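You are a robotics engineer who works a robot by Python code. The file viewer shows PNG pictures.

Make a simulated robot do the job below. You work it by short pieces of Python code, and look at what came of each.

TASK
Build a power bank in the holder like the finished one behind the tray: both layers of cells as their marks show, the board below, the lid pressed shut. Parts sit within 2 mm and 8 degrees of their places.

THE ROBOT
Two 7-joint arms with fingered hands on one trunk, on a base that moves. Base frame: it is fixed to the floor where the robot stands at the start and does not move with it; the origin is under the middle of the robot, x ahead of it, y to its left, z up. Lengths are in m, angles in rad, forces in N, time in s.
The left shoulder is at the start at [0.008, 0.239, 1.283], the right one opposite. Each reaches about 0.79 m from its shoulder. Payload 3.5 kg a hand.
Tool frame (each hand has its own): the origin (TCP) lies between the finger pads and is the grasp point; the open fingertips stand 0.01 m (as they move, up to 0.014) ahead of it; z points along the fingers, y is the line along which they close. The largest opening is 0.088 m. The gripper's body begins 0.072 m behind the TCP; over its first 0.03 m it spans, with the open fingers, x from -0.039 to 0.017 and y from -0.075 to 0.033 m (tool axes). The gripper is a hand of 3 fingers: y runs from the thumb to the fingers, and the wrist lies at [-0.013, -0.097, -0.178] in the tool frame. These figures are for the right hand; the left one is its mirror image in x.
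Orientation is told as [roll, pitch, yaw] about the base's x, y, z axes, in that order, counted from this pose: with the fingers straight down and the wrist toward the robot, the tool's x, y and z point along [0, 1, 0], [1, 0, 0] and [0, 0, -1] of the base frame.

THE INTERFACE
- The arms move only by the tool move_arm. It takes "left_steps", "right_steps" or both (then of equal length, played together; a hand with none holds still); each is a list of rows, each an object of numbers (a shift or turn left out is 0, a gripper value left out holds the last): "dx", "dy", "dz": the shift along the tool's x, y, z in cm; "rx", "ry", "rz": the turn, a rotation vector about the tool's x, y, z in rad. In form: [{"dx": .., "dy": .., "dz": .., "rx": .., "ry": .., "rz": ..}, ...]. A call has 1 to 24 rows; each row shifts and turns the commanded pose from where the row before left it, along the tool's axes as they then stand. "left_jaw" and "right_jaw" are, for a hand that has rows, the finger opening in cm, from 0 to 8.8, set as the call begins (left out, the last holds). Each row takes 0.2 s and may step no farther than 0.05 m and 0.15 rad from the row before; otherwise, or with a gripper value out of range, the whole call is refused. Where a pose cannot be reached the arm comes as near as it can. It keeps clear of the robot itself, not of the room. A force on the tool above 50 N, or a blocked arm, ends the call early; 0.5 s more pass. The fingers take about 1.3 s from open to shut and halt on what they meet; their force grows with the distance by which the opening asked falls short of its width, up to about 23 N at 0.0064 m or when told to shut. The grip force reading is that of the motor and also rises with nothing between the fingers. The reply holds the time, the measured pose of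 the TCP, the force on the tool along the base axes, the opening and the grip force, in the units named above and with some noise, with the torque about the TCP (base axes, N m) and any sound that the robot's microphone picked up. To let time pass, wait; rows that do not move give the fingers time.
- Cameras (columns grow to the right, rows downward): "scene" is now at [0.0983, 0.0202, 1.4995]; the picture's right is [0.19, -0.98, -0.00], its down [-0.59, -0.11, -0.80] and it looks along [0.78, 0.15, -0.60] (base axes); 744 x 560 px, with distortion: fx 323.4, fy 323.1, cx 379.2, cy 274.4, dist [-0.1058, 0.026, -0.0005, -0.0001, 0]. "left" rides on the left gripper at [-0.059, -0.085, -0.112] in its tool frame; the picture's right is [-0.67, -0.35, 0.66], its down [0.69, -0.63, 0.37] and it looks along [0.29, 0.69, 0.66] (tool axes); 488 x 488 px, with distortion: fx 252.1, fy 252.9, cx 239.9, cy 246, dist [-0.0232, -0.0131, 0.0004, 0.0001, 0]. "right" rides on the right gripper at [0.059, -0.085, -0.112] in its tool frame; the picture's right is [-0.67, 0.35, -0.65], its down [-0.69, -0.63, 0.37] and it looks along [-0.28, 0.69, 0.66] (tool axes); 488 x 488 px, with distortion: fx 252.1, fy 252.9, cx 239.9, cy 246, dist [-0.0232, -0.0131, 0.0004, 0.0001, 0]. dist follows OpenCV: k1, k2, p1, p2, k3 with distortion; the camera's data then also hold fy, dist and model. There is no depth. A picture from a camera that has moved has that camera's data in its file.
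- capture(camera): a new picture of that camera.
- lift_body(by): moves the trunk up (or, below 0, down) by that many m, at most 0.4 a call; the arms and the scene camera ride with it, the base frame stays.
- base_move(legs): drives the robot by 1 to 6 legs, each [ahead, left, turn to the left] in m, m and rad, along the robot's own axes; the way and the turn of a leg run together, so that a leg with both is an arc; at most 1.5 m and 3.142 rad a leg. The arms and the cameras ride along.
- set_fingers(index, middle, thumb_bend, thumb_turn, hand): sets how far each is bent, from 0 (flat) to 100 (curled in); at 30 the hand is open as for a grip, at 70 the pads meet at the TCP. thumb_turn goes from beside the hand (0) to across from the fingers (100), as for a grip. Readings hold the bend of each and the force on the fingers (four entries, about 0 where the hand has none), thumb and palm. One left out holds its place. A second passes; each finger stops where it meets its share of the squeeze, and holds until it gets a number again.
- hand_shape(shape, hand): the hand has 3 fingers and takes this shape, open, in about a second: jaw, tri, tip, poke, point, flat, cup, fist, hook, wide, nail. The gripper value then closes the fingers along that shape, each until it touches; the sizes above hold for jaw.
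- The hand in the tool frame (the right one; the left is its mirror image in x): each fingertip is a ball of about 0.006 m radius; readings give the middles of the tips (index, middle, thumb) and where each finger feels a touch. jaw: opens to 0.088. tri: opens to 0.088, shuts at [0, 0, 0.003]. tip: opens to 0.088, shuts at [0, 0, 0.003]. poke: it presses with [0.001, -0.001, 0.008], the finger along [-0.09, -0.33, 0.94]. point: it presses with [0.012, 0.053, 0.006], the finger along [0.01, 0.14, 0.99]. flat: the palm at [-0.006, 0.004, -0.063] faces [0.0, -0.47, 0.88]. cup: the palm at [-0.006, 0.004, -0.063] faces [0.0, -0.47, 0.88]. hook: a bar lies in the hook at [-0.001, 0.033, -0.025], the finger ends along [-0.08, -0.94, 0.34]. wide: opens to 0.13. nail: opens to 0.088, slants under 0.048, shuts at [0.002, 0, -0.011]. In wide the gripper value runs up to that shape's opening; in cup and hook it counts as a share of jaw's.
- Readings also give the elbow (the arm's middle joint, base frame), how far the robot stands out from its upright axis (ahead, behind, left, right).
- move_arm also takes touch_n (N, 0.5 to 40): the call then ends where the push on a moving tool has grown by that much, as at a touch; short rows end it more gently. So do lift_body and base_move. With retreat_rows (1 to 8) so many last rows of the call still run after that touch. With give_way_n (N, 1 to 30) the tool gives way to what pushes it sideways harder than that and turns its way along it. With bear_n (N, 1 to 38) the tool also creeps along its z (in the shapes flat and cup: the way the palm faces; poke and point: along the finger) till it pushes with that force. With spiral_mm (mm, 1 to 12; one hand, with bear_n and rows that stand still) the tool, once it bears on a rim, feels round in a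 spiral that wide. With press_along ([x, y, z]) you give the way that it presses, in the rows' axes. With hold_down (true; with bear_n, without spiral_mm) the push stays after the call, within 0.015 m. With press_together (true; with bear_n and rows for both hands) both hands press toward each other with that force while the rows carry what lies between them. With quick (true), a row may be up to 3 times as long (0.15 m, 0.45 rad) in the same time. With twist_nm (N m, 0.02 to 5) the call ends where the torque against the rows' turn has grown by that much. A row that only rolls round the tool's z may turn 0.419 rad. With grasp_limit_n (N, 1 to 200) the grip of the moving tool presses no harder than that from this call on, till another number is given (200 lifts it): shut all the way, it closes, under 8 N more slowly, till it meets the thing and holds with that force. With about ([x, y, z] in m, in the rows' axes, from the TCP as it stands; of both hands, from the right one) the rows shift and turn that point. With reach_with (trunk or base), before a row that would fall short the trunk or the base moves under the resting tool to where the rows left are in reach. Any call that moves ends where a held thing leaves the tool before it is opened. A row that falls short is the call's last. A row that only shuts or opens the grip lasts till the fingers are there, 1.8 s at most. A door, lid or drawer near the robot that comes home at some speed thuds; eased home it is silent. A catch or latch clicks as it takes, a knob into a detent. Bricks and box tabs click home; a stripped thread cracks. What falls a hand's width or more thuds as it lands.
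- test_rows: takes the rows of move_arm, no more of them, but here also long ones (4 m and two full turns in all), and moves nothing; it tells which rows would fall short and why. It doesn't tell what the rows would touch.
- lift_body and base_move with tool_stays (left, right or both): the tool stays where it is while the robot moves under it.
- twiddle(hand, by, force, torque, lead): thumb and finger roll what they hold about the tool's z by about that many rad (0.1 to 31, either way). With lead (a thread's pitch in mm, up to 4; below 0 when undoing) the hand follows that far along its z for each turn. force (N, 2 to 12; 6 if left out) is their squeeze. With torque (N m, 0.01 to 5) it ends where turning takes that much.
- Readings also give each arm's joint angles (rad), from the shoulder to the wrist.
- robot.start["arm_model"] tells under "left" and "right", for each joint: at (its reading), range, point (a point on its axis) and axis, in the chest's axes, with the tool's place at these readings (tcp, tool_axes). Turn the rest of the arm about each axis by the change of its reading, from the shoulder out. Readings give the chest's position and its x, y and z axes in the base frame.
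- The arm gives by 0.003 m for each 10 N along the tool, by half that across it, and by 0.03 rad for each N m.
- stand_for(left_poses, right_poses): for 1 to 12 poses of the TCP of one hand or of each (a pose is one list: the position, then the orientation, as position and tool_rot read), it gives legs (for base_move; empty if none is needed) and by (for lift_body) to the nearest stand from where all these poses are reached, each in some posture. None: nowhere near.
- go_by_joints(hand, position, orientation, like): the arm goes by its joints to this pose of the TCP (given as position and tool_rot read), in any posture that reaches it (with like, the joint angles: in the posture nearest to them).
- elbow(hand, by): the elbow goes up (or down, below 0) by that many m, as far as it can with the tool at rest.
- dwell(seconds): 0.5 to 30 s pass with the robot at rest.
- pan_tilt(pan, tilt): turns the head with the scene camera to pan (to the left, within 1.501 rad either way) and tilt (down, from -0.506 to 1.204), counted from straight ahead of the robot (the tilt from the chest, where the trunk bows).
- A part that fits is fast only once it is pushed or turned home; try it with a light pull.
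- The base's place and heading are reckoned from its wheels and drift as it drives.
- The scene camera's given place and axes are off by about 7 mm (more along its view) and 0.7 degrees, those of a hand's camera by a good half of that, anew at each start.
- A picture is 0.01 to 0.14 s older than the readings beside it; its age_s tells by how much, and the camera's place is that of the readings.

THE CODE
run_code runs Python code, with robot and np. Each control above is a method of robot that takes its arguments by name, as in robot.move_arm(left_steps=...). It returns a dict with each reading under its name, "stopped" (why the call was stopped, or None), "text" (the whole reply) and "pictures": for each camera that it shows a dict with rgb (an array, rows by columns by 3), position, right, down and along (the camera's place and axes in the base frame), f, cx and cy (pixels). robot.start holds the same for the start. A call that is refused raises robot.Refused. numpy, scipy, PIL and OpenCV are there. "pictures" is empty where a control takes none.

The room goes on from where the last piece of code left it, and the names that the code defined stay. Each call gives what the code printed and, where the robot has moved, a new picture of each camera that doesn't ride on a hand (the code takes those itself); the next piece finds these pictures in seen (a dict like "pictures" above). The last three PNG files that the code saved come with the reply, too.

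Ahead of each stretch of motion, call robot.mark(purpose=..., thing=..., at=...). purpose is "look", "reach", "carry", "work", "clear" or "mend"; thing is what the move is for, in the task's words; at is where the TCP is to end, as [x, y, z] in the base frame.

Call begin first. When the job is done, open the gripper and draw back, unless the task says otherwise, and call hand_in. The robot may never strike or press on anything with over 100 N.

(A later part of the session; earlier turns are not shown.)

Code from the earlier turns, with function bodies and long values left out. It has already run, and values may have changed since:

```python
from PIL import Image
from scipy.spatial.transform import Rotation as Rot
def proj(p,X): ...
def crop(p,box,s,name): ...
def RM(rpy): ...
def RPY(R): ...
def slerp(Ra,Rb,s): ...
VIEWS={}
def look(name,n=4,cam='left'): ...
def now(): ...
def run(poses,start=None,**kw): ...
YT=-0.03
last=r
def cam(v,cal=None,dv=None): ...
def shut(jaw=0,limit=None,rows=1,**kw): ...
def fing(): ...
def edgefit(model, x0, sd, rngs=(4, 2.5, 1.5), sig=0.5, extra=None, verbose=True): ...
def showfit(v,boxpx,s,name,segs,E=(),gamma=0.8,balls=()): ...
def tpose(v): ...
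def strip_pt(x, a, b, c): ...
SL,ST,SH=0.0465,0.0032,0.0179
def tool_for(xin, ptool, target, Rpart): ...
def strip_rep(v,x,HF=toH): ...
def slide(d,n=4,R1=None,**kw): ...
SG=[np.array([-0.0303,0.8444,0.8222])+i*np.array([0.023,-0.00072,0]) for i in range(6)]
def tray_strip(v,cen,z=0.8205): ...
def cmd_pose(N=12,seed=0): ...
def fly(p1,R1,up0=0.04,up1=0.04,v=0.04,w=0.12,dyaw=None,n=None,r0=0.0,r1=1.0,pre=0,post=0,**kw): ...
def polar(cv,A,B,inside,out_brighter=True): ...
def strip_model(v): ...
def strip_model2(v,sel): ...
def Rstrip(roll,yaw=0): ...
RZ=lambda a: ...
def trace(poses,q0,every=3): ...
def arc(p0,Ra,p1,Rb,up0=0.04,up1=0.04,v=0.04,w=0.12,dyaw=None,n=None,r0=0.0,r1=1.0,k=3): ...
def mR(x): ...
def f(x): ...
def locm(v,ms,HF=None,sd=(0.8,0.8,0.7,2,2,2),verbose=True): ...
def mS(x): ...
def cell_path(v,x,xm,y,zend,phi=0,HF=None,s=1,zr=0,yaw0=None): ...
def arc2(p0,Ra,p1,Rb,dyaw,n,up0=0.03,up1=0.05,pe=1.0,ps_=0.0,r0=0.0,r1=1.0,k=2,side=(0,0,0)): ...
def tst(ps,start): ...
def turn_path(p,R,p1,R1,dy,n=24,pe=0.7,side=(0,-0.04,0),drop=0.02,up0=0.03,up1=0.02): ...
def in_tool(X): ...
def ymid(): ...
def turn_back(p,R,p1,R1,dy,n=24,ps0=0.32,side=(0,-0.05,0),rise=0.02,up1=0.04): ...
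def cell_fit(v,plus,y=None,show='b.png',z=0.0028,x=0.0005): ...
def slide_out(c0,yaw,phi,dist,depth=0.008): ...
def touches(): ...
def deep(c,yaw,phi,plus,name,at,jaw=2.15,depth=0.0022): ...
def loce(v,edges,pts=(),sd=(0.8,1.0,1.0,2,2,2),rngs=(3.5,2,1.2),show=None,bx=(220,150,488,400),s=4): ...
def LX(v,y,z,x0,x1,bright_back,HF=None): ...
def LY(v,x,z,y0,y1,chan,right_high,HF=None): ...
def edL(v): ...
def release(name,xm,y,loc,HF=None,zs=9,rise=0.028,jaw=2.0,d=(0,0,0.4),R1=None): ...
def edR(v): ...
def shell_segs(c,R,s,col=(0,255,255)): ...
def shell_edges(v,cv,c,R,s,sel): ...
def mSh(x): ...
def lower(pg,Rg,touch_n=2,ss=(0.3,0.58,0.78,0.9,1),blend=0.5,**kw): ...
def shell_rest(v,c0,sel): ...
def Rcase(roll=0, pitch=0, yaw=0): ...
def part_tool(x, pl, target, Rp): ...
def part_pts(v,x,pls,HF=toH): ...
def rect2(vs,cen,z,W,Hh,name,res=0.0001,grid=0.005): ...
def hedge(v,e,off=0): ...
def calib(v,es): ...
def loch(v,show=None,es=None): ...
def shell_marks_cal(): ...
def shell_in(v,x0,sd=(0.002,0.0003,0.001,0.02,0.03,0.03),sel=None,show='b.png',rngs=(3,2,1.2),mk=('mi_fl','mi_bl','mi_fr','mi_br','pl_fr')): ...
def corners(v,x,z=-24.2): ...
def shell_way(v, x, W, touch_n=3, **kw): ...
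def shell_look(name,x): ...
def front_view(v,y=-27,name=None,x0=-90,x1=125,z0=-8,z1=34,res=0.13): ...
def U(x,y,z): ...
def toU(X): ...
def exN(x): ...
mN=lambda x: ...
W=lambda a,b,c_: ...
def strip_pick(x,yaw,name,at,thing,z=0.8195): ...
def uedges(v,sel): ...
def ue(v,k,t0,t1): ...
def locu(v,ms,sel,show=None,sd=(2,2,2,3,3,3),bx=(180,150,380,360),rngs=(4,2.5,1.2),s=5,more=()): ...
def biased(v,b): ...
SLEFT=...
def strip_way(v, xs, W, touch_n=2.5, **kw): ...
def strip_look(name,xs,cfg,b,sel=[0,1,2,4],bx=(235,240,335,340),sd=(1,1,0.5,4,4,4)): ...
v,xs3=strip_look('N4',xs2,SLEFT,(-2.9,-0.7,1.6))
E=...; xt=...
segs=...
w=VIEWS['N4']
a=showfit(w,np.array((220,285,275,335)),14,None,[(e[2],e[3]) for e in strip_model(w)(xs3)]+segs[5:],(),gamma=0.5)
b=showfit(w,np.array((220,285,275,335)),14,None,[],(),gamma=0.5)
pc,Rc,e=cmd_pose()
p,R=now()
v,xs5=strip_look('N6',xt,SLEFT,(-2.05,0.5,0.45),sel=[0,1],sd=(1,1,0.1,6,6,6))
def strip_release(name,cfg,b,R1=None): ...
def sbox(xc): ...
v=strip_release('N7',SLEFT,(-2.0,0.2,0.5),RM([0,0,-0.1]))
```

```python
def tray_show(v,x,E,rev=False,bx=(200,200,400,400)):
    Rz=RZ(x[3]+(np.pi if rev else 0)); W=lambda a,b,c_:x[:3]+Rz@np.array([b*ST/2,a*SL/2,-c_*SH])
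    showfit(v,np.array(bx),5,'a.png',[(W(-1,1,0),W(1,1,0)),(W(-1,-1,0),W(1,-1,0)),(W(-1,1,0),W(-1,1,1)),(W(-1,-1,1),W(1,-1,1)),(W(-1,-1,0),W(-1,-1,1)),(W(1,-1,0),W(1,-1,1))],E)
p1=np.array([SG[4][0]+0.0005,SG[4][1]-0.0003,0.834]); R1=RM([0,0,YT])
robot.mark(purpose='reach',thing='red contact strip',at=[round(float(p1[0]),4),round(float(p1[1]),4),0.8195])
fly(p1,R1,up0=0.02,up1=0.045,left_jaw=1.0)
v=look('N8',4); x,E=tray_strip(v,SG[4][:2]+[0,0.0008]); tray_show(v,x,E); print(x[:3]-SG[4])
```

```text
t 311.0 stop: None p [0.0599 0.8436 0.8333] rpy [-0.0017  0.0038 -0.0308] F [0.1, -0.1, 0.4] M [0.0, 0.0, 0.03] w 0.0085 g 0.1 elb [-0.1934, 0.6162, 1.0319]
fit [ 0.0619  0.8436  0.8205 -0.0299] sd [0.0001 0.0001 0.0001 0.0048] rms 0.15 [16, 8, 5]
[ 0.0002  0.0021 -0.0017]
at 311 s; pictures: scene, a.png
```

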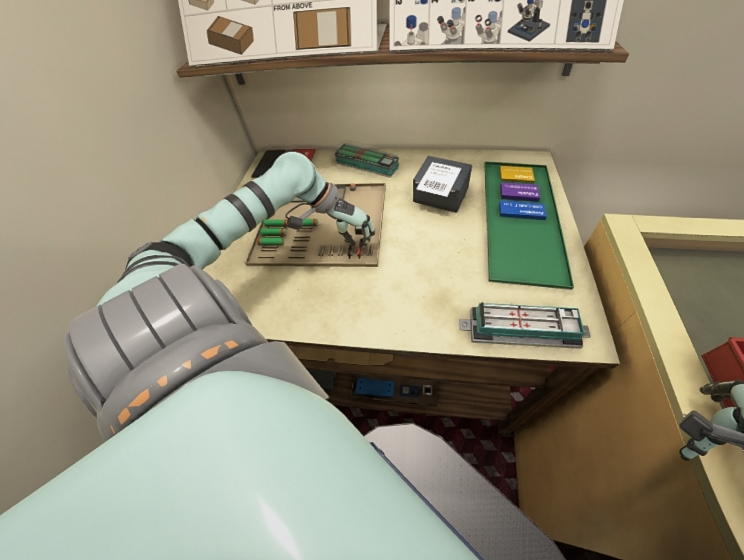

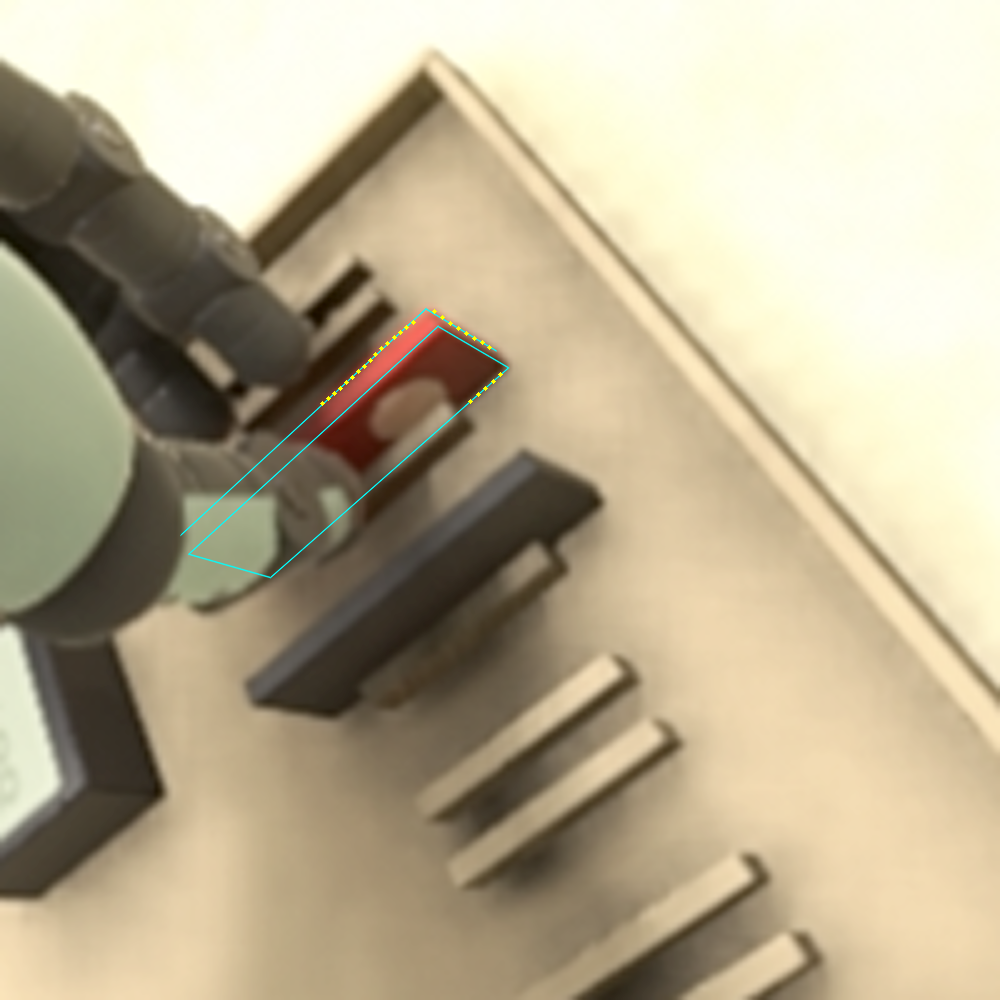

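```python
def strip_pick(x,yaw,name,at,thing,z=0.8192):
    Rg=RM([0,0,yaw]); pg=np.array([x[0],x[1],z])-Rg@np.array([0.001,-0.0004,0])
    lower(pg,Rg,ss=(0.3,0.64,0.88,1)); print(in_tool(x[:3]))
    shut(0,limit=12); fing()
    robot.mark(purpose='carry',thing=thing,at=np.round(at,4).tolist())
    slide([0,0,0.016],n=3); fing()
    v=look(name,4); xs,E=edgefit(strip_model(v),[0.001,(ymid()-0.0003)/2,-0.001,0,0,0],[0.002,0.0001,0.002,0.05,0.03,0.05],rngs=(4,2.5,1.5))
    showfit(v,np.array((200,220,380,400)),5,'a.png',[(e[2],e[3]) for e in strip_model(v)(xs)],E); return xs
xs=strip_pick(x,YT,'N9',U(0,0,19),'red contact strip')
```

```text
t 312.3 stop: None p [0.0625 0.8445 0.8173] rpy [-0.0014  0.0029 -0.0295] F [-0.5, -0.1, 0.0] M [-0.03, 0.0, 0.0] w 0.0085 g 0.0 elb [-0.1865, 0.6135, 1.0218]
tips [[-0.0048, 0.0111, 0.0043], [0.0091, 0.0103, 0.0036], [-0.0001, -0.0127, 0.0019]] ff [0.1, 0.0, 0.0, 0.1, 0.0, 0.0] q [-0.047, 1.038, 0.147, 1.567, 1.997, -1.398, -0.661]
[-0.92 -0.63 -3.19]
t 313.2 stop: None p [0.0625 0.8445 0.8175] rpy [-0.0012  0.0025 -0.0291] F [1.2, -0.2, 0.3] M [-0.03, -0.01, 0.0] w 0.0 g 12.0 elb [-0.1865, 0.6135, 1.0218]
   > left_mean force: [0.29, -0.23, 0.21]
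   > left_touch: [[-0.0063, 0.0014, 0.0027], [0.0083, 0.0009, 0.0035], [0.0, -0.0031, 0.0019]]
tips [[-0.0059, 0.0057, 0.0038], [0.01, 0.0046, 0.0024], [-0.0002, -0.0072, 0.002]] ff [5.5, 3.3, 0.0, 0.0, 8.4, 0.1] q [-0.047, 1.038, 0.147, 1.569, 1.997, -1.398, -0.661]
t 314.2 stop: None p [0.0642 0.8431 0.8339] rpy [-0.0005  0.0037 -0.0293] F [0.3, -1.0, -0.2] M [-0.03, 0.0, 0.0] w 0.0 g 11.9 elb [-0.1933, 0.6191, 1.0322]
   > left_touch: [[-0.0069, 0.0008, 0.0028], [0.0083, 0.0022, 0.0038], [-0.0003, -0.0028, 0.002]]
tips [[-0.0063, 0.0042, 0.0042], [0.0085, 0.0053, 0.003], [-0.0002, -0.0072, 0.002]] ff [6.7, 4.3, 0.1, 0.0, 11.0, 0.0] q [-0.059, 1.073, 0.162, 1.602, 2.023, -1.407, -0.625]
fit [-0.0013 -0.0005 -0.0027  0.1096  0.0052  0.0258] sd [0.0002 0.0001 0.0003 0.0097 0.0158 0.0127] rms 0.49 [9, 11, 21, 3, 2]
at 314 s; pictures: scene, a.png
```

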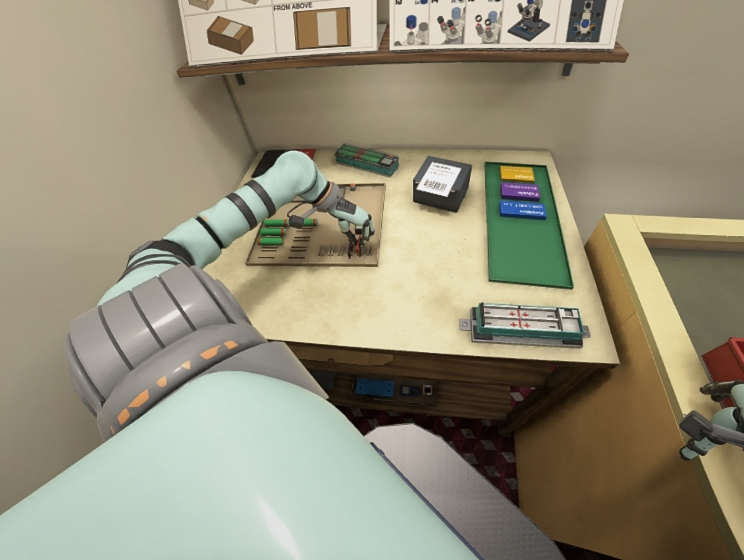

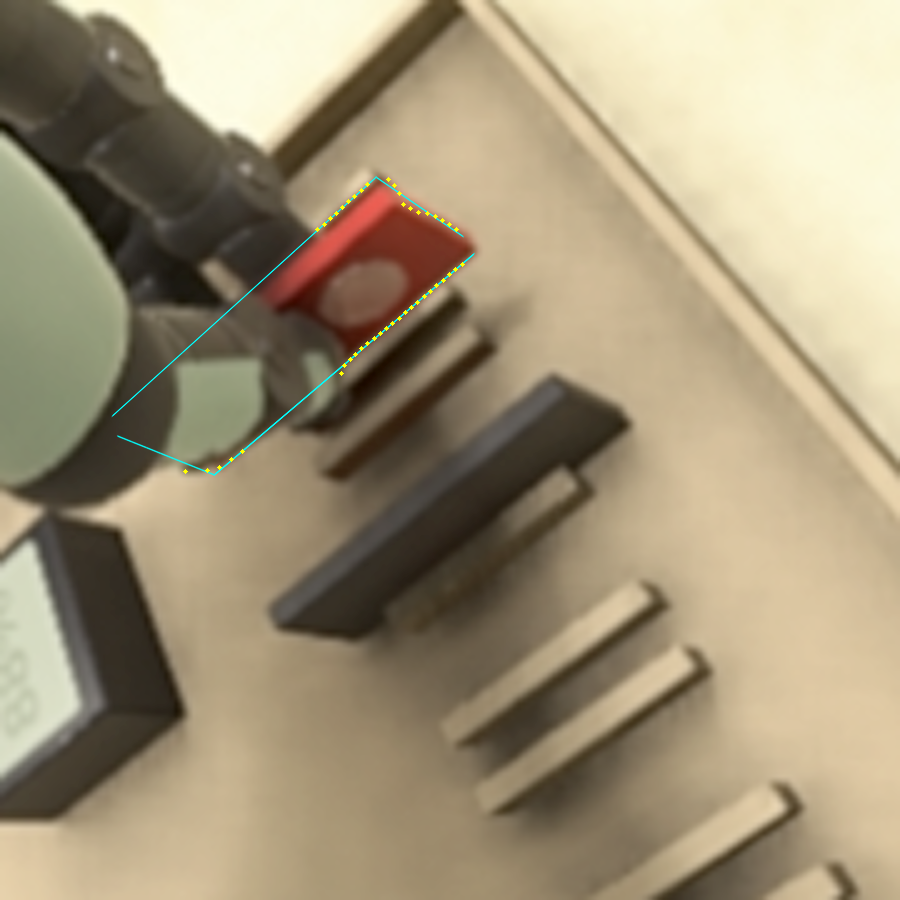

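```python
RC=(1,-1,0)
def red_model(v,tb=(0.04,0.4),tt=(0.03,0.28),back=False):
    cv=cam(v);p,R=tpose(v)
    def m(x):
        W=lambda a,b,c:p+R@strip_pt(x,a,b,c); ce=W(0,0,0.5)
        L=[(W(-1,1,0),W(1,1,0),*tt),(W(-1,1,0),W(-1,1,1),0.1,0.9),(W(-1,-1,1),W(1,-1,1),*tb)]
        if back: L+=[(W(-1,-1,1),W(1,-1,1),0.9,0.97),(W(1,-1,0),W(1,-1,1),0.8,0.93)]
        out=[(v,cv,A,B,t0,t1,polar(cv,A,B,ce,False),RC) for A,B,t0,t1 in L]
        A,B=W(-1,-1,0),W(1,-1,0); out.append((v,cv,A,B,0.03,0.3,polar(cv,A,B,W(0,-1,1),True),(1,0,0)))
        return out
    return m
xs,E=edgefit(red_model(v),xs,[0.002,0.0001,0.002,0.05,0.03,0.05],rngs=(3,2,1.2))
showfit(v,np.array((220,240,310,330)),10,'b.png',[(e[2],e[3]) for e in red_model(v)(xs)],E)
BRED=(-1.6,0,0.5)
pt,Rt=tool_for(xs,strip_pt(xs,-1,0,1),U(-0.8-BRED[0],-22.6-BRED[1],12.0-BRED[2]),Rstrip(0.08)); print(pt,RPY(Rt))
p,R,_=cmd_pose(); ps=arc(p,R,pt+[0,0,0.008],Rt,0.05,0.045); print(len(ps),tst(ps,(p,R))); q=trace(ps,np.array(last['left_joint angles']))
```

```text
fit [-0.0012 -0.0005 -0.0011  0.2039 -0.0696  0.0232] sd [0.0004 0.0001 0.0006 0.0422 0.0451 0.0427] rms 0.32 [0, 7, 1, 13]
[0.3762 0.6436 0.8624] [ 0.1499 -0.2051 -0.0822]
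13 (np.float64(0.026), np.float64(3.91), 'every row is in reach')
0 [-0.06  1.08  0.17  1.61  2.03 -1.41 -0.62] 0.0 0.0 elb [-0.19  0.62  1.04] wr [-0.03  0.85  1.02]
3 [-0.04  1.07  0.12  1.88  1.88 -1.31 -0.39] 0.0 0.0 elb [-0.19  0.62  1.03] wr [0.03 0.81 1.05]
6 [ 0.13  0.95 -0.07  2.1   1.56 -1.28 -0.05] 0.0 0.0 elb [-0.14  0.63  1.  ] wr [0.12 0.74 1.06]
9 [ 0.32  0.7  -0.31  2.16  1.21 -1.37  0.21] 0.0 0.0 elb [-0.06  0.63  0.95] wr [0.21 0.67 1.05]
12 [ 0.36  0.56 -0.42  2.09  1.02 -1.33  0.21] 0.0 0.0 elb [-0.02  0.61  0.93] wr [0.24 0.64 1.02]
at 314 s; pictures: scene, b.png
```

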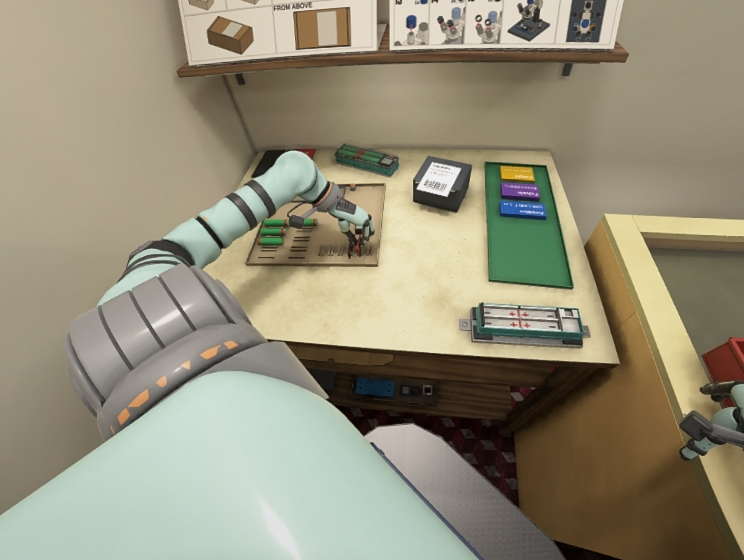

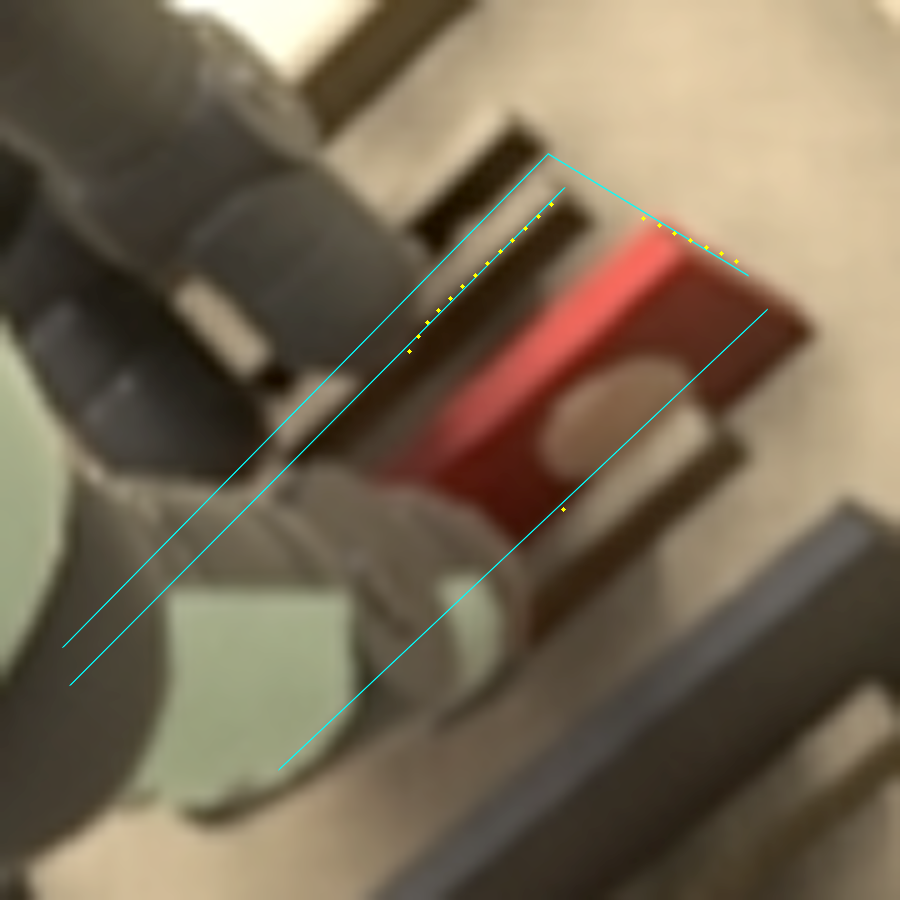

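```python
v=VIEWS['N9']
xs,E=edgefit(red_model(v),[-0.0013,-0.0007,-0.0027,0.08,0,0.0],[0.002,0.0001,0.002,0.05,0.03,0.05],rngs=(3,2,1.2))
showfit(v,np.array((220,240,310,330)),10,'b.png',[(e[2],e[3]) for e in red_model(v)(xs)],E); crop(v,(220,240,310,330),10,'a.png')
```

```text
fit [-0.0012 -0.0007 -0.001   0.033  -0.0193  0.0306] sd [0.0002 0.0001 0.0003 0.0074 0.0195 0.0198] rms 0.22 [12, 10, 16, 13]
at 314 s; pictures: b.png, a.png
```

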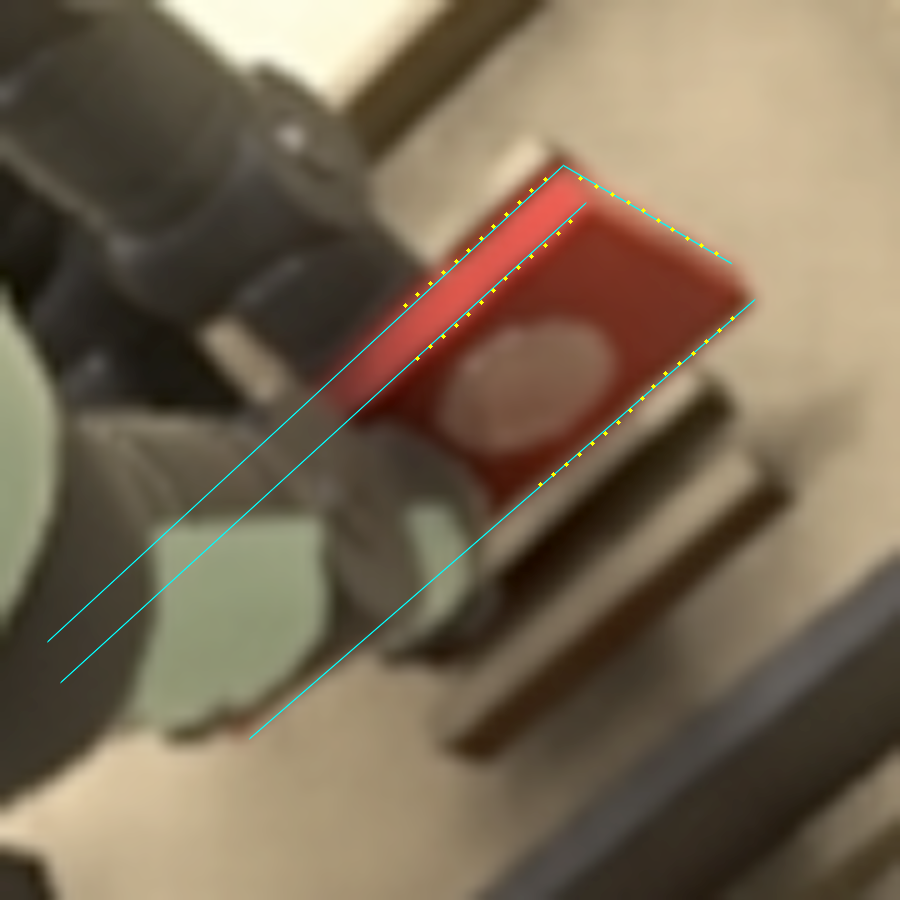

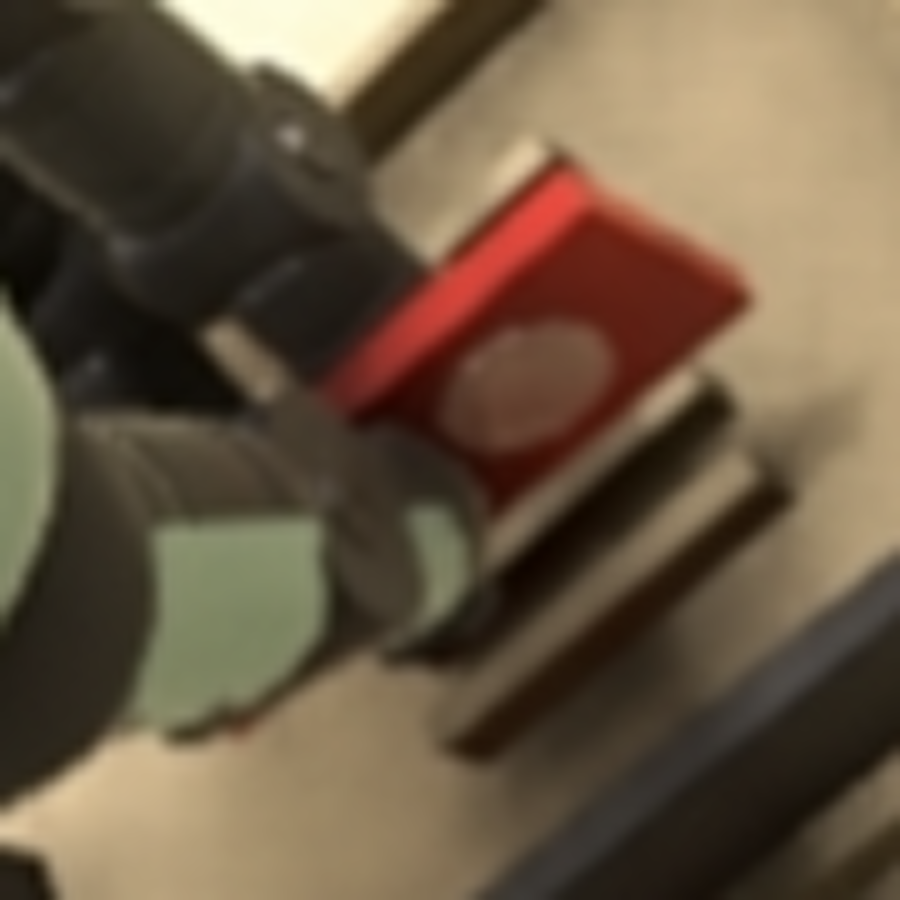

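```python
pt,Rt=tool_for(xs,strip_pt(xs,-1,0,1),U(-1.0-BRED[0],-22.8-BRED[1],12.0-BRED[2]),Rstrip(0.08)); print(pt,RPY(Rt))
fly(pt,Rt,up0=0.05,up1=0.045,post=0.008); fing()
v=biased(look('N10',5),BRED)
showfit(v,np.array((180,150,400,400)),4,'a.png',[ue(v,k,0,1)[:2] for k in('front','back','left','right','vbl','fb','lb')]+[(e[2],e[3]) for e in red_model(v)(xs)]); crop(v,(225,235,325,335),10,'b.png')
```

```text
[0.3761 0.6434 0.8624] [ 0.0988 -0.0356 -0.0544]
t 317.6 stop: None p [0.3751 0.6443 0.8615] rpy [ 0.1005 -0.0344 -0.0505] F [0.1, -0.2, 0.1] M [0.0, 0.02, 0.0] w 0.0 g 12.6 elb [-0.0061, 0.652, 0.9605]
   > left_touch: [[-0.0072, 0.0013, 0.0027], [0.009, 0.0014, 0.0027], [-0.0011, -0.0034, 0.0021]]
tips [[-0.0063, 0.0042, 0.0042], [0.0085, 0.0053, 0.003], [-0.0005, -0.0074, 0.0019]] ff [7.2, 4.1, 0.0, 0.0, 11.3, 0.0] q [0.527, 0.648, -0.562, 2.049, 1.126, -1.48, 0.461]
at 318 s; pictures: scene, a.png, b.png
```

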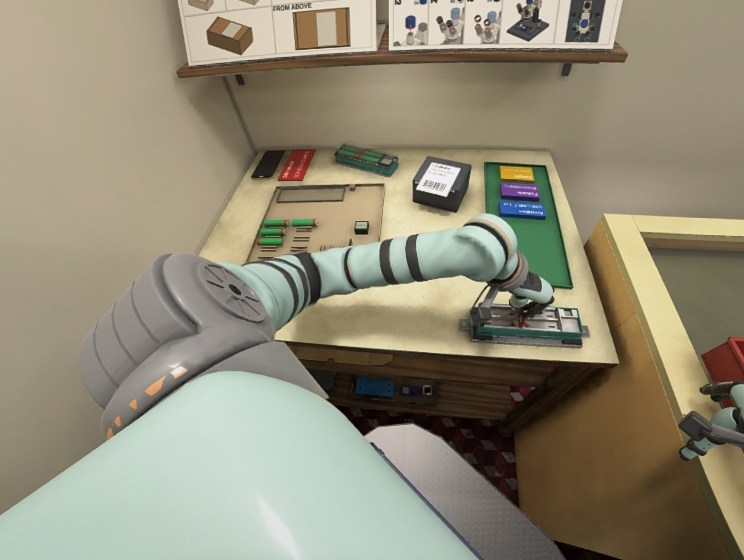

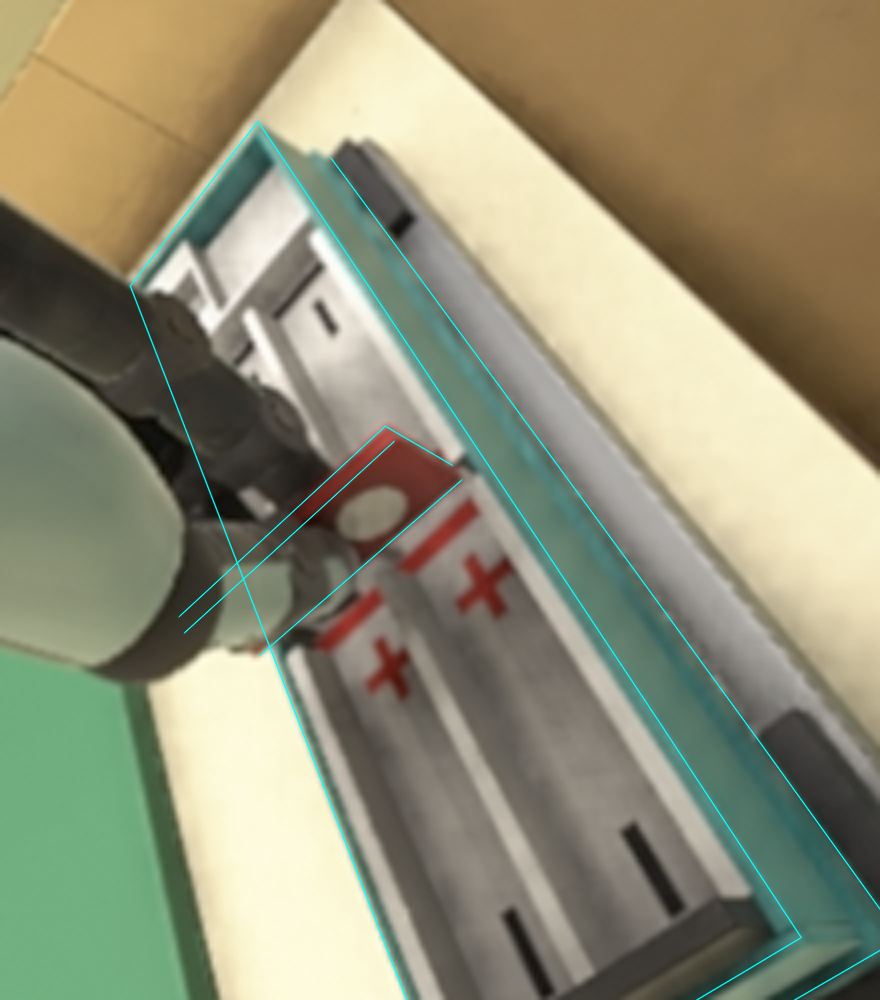

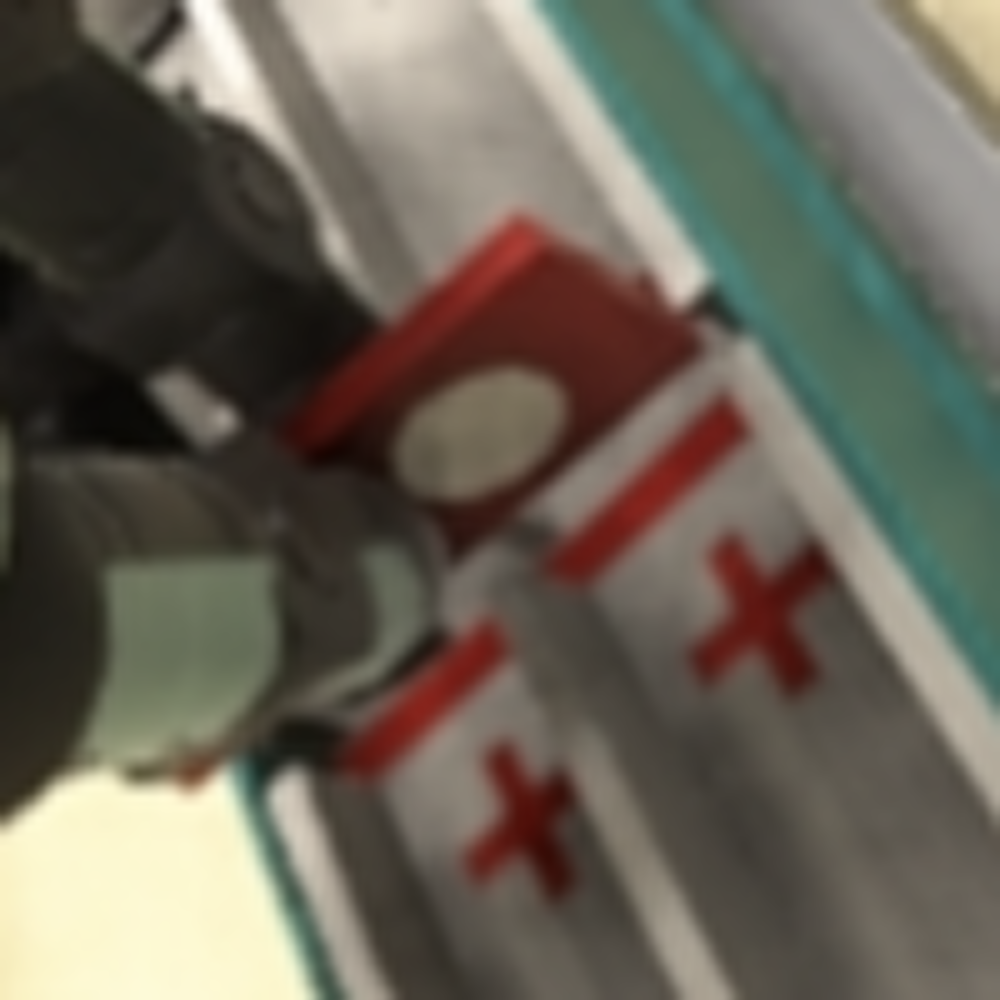

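```python
SRED=dict(ms=['pl_fl','pl_bl','mi_fr'],sel=[('back',0.02,0.38),('right',0.05,0.9),('fb',0.02,0.95)])
def red_fit(v,xs,corner=True,bx=(225,235,325,335),tb=(0.04,0.45)):
    m=red_model(v,tb=tb); x,E=edgefit(m,xs,[0.001,0.0002,0.001,0.02,0.05,0.04],rngs=(3,1.5,1.0),verbose=False)
    if corner:
        cv=cam(v);p,R=tpose(v); u=proj(cv,p+R@strip_pt(x,1,-1,1))[0]; im=v['rgb'].astype(float); i,j=int(u[1]),int(u[0])
        pa=(im[...,0]-im[...,1])[i-5:i+5,j-5:j+6]; print('corner predicted',u.round(1)); print(pa.astype(int), 'from',j-5,i-5)
    print('in hand',(x[:3]*1000).round(2),x[3:].round(3),[len(e) for e in E]); strip_rep(v,x,toU)
    sl=[(U(a,b,9.2),U(a,b*1.17,9.2)) for a in(-2.2,2.2) for b in(-20.6,20.6)]+[(U(a,-1.7,9.2),U(a,1.7,9.2)) for a in(-2.2,2.2)]+[(U(a,-18,0),U(a,18,0)) for a in(-1.6,1.6)]
    showfit(v,np.array(bx),10,'b.png',[(e[2],e[3]) for e in m(x)]+sl,E); return x
locu(v,**SRED,sd=(1.5,1.5,1.5,4,4,4),show='a.png',bx=(190,160,420,430),s=4); xs2=red_fit(v,xs)
locu(v,**SRED,sd=(1.5,1.5,0.1,4,4,4)); strip_rep(v,xs2,toU)
```

```text
dv [ 0.16 -0.62  0.47] [-4.3  2.6 -3.2] [73, 29, 150]
marks [[-0.2, 0.1], [0.4, -0.2], [-1.2, 0.2]]
corner predicted [245.6 312.7]
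[[ -6  -7  -7  -6  -6  -4  -3   0   2   4   6]
 [ -5  -4  -3  -4  -2   0   3   5   6   7   6]
 [ -2   1   1   4   6   9  10  11   7   4   2]
 [  2   5   9  13  18  20  18  11   0  -7  -7]
 [  5  10  16  24  30  30  21   5 -13 -21 -18]
 [  7  12  22  32  36  31  18  -3 -22 -31 -25]
 [  7  11  20  27  30  24  11  -5 -23 -33 -27]
 [  5   7  12  18  18  12   5  -4 -19 -29 -27]
 [  4   5   6   8   8   7   4  -1 -13 -24 -26]
 [  5   5   5   5   5   6   6   2  -6 -19 -27]] from 240 307
in hand [-1.48 -0.71 -0.95] [ 0.037 -0.043  0.042] [12, 10, 18, 13]
bottom front [ -2.3  -23.38  12.13] bottom back [-1.81 23.05 14.61] top mid [-1.93 -1.12 31.25]
dv [ 0.4  -0.43  0.03] [-4.3  1.6 -4.5] [73, 29, 150]
marks [[-0.2, 0.1], [0.4, -0.1], [-1.3, 0.2]]
bottom front [ -2.07 -23.18  11.7 ] bottom back [-1.53 23.25 14.18] top mid [-1.69 -0.93 30.81]
at 318 s; pictures: a.png, b.png
```

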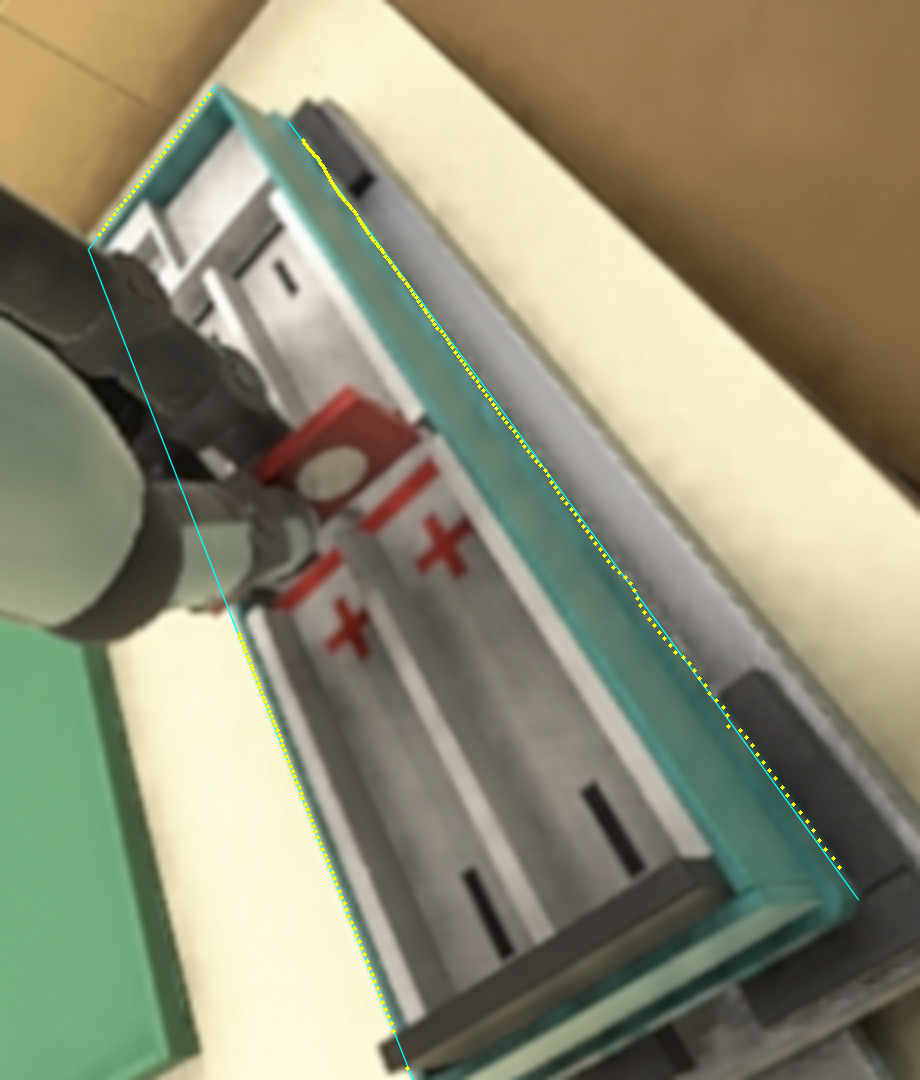

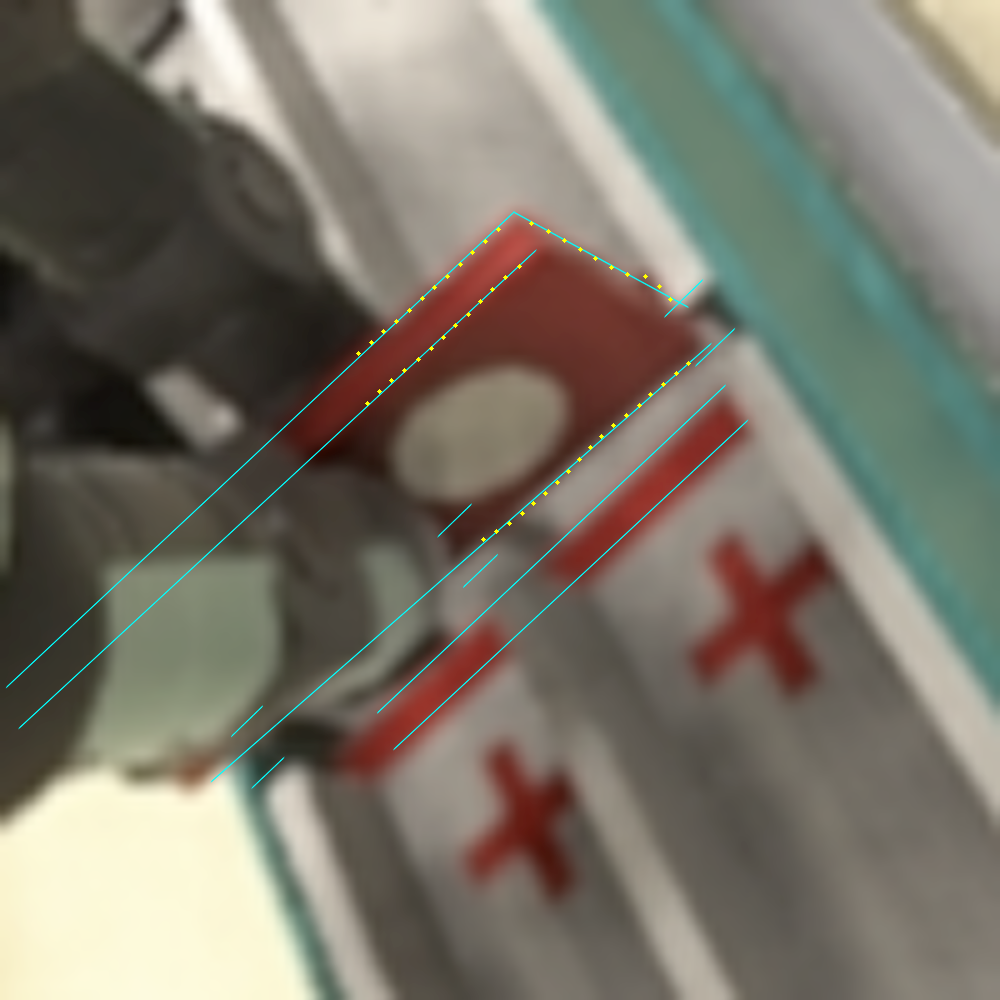

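```python
def red_fit(v,xs,corner=None,bx=(225,235,325,335),tb=(0.04,0.45),sd=[0.001,0.0002,0.001,0.02,0.05,0.04],drop=()):
    m0=red_model(v,tb=tb); m=lambda x:[e for i,e in enumerate(m0(x)) if i not in drop]; cv=cam(v);p,R=tpose(v)
    ex=None if corner is None else (lambda x:(proj(cv,p+R@strip_pt(x,1,-1,1))[0]-np.array(corner))/0.25)
    x,E=edgefit(m,xs,sd,rngs=(3,1.5,1.0),verbose=False,extra=ex)
    print('in hand',(x[:3]*1000).round(2),x[3:].round(3),[len(e) for e in E],'corner',proj(cv,p+R@strip_pt(x,1,-1,1))[0].round(1)); strip_rep(v,x,toU)
    sl=[(U(a,b,9.2),U(a,b*1.17,9.2)) for a in(-2.2,2.2) for b in(-20.6,20.6)]+[(U(a,-1.7,9.2),U(a,1.7,9.2)) for a in(-2.2,2.2)]
    showfit(v,np.array(bx),9,'a.png',[(e[2],e[3]) for e in m0(x)]+sl,E); crop(v,bx,9,'b.png'); return x
SRED=dict(ms=['pl_fl','pl_bl'],sel=[('back',0.02,0.38),('right',0.05,0.9),('fb',0.02,0.95)])
locu(v,**SRED,sd=(1.5,1.5,0.3,4,4,4)); xs2=red_fit(v,xs,corner=(244.0,313.6))
strip_way(v,xs2,[(-1,-1.2,-22.7,11.4,0.075,0),(-1,-0.6,-22.5,10.3,0.08,0)])
v=biased(look('N11',5),BRED); locu(v,**SRED,sd=(1.5,1.5,0.3,4,4,4)); xs3=red_fit(v,xs2,corner=(244.0,313.6))
```

```text
dv [ 0.27 -0.69  0.19] [-2.1  2.  -6.9] [73, 29, 150]
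marks [[-0.4, 0.1], [0.3, -0.0]]
in hand [-1.59 -0.76 -1.22] [ 0.038 -0.002  0.02 ] [12, 10, 18, 13] corner [244.2 313.5]
bottom front [ -1.82 -22.75  11.17] bottom back [-2.22 23.53 15.64] top mid [-1.87 -1.33 31.22]
t 318.5 stop: None p [0.3778 0.6445 0.86  ] rpy [ 0.081  -0.0379 -0.0593] F [-0.1, -0.6, -0.8] M [0.01, 0.02, 0.01] w 0.0 g 11.3 elb [-0.0043, 0.6546, 0.9542]
   > left_touch: [[-0.0055, 0.0005, 0.0028], [0.0082, 0.0011, 0.0031], [-0.0009, -0.0022, 0.0036]]
tips [[-0.0063, 0.0054, 0.0042], [0.0085, 0.0053, 0.003], [-0.0016, -0.0061, 0.0011]] ff [7.4, 3.7, 0.1, 0.0, 11.1, 0.0] q [0.532, 0.648, -0.56, 2.032, 1.148, -1.466, 0.443]
dv [-0.17 -0.98  0.53] [-2.5  5.2 -4.9] [75, 29, 153]
marks [[-0.4, -0.0], [0.3, 0.0]]
in hand [-1.49 -0.74 -1.5 ] [ 0.05  -0.006  0.023] [12, 10, 18, 13] corner [244.  313.7]
bottom front [  0.07 -23.03  10.83] bottom back [ 0.14 23.35 14.16] top mid [ 0.44 -1.12 30.34]
at 318 s; pictures: scene, a.png, b.png
```

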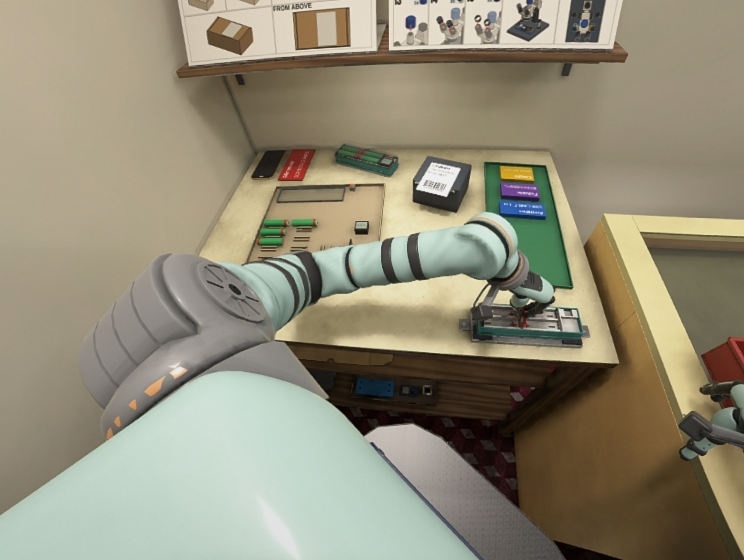

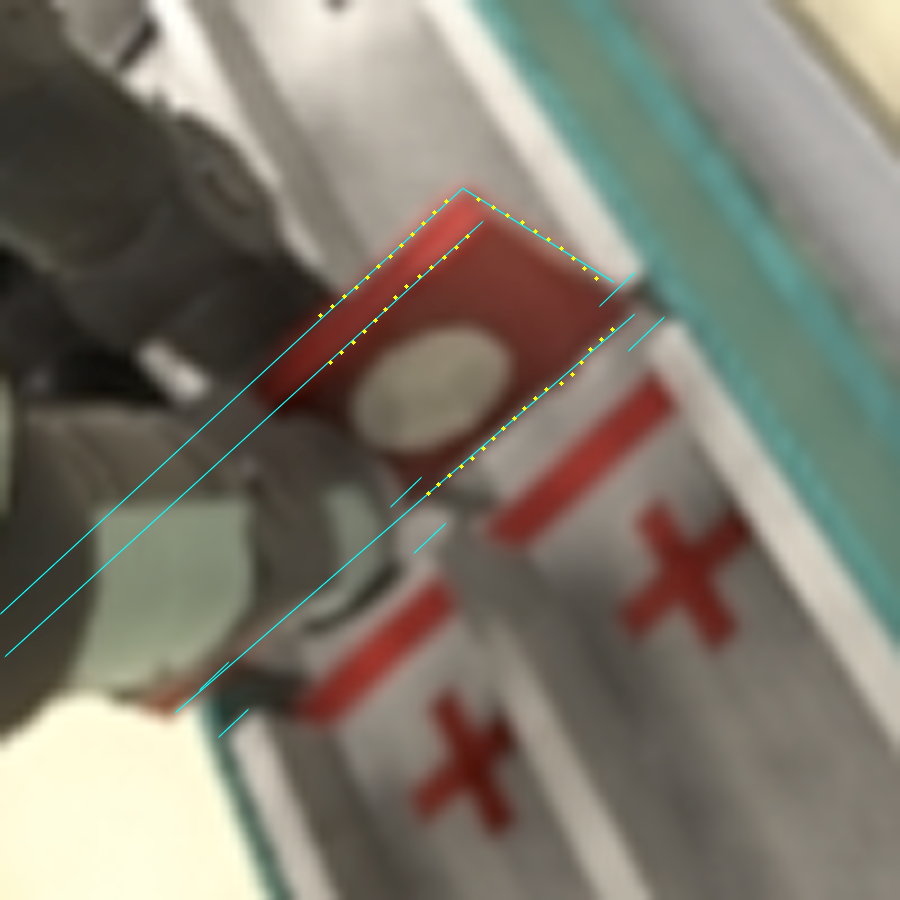

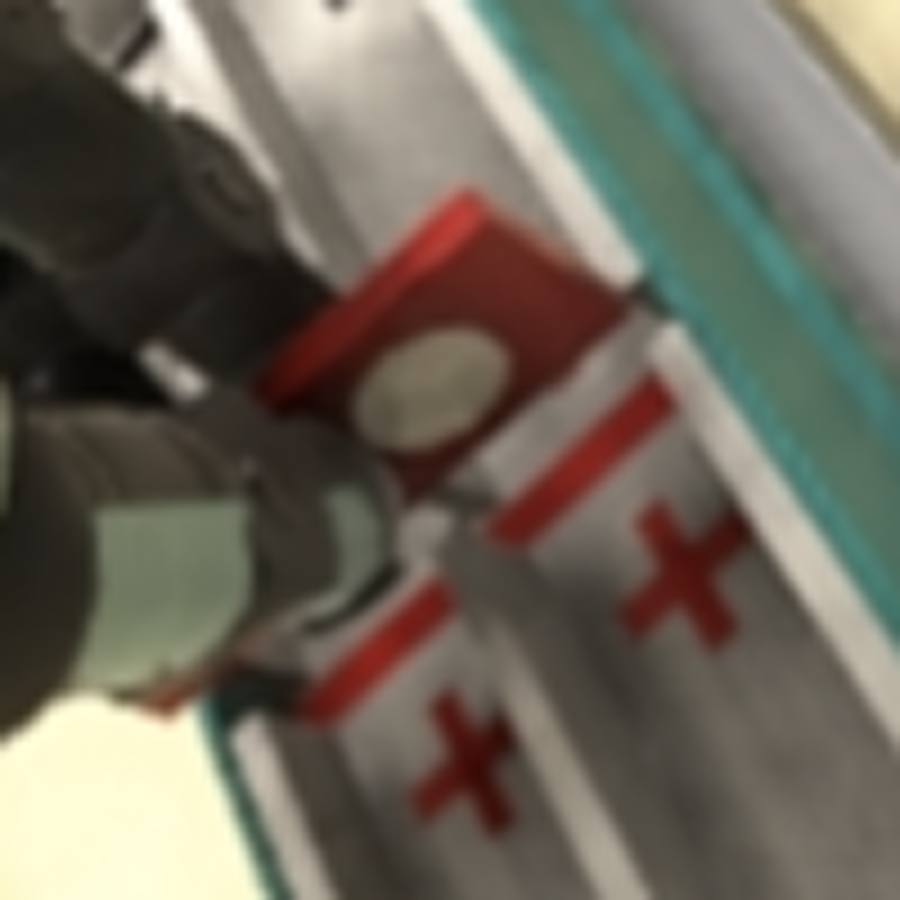

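```python
strip_way(v,xs3,[(-1,-0.4,-22.7,10.2,0.08),(-1,-0.4,-22.6,9.0,0.08),(-1,-0.35,-22.9,7.8,0.08),(-1,-0.3,-23.3,6.6,0.08)])
v=biased(look('N12',5),BRED); locu(v,**SRED,sd=(1.5,1.5,0.3,4,4,4)); xs4=red_fit(v,xs3,corner=None,sd=[0.0005,0.0002,0.0005,0.02,0.02,0.02],tb=(0.15,0.45))
```

```text
t 319.8 stop: None p [0.3775 0.6449 0.8568] rpy [ 0.0926 -0.059  -0.0611] F [0.4, 1.4, 1.8] M [0.02, -0.02, -0.01] w 0.0 g 11.8 elb [-0.0105, 0.6517, 0.957]
   > left_touch: [[-0.005, 0.002, 0.0038], [0.0084, 0.001, 0.0025], [-0.0016, -0.002, 0.0012]]
tips [[-0.0061, 0.005, 0.0034], [0.0085, 0.0053, 0.003], [-0.0016, -0.0061, 0.0011]] ff [8.0, 3.9, 0.0, 0.0, 11.1, 0.0] q [0.506, 0.646, -0.557, 2.037, 1.115, -1.428, 0.415]
dv [-0.26 -0.86  0.46] [-3.1 10.3 -3.9] [75, 29, 153]
marks [[-1.1, -0.1], [0.1, 0.2]]
in hand [-1.38 -0.66 -2.41] [ 0.068  0.029 -0.056] [12, 10, 3, 14] corner [242.8 316.2]
bottom front [  1.44 -21.52   7.51] bottom back [-2.2  24.52 12.93] top mid [ 0.03 -0.56 28.  ]
at 320 s; pictures: scene, a.png, b.png
```

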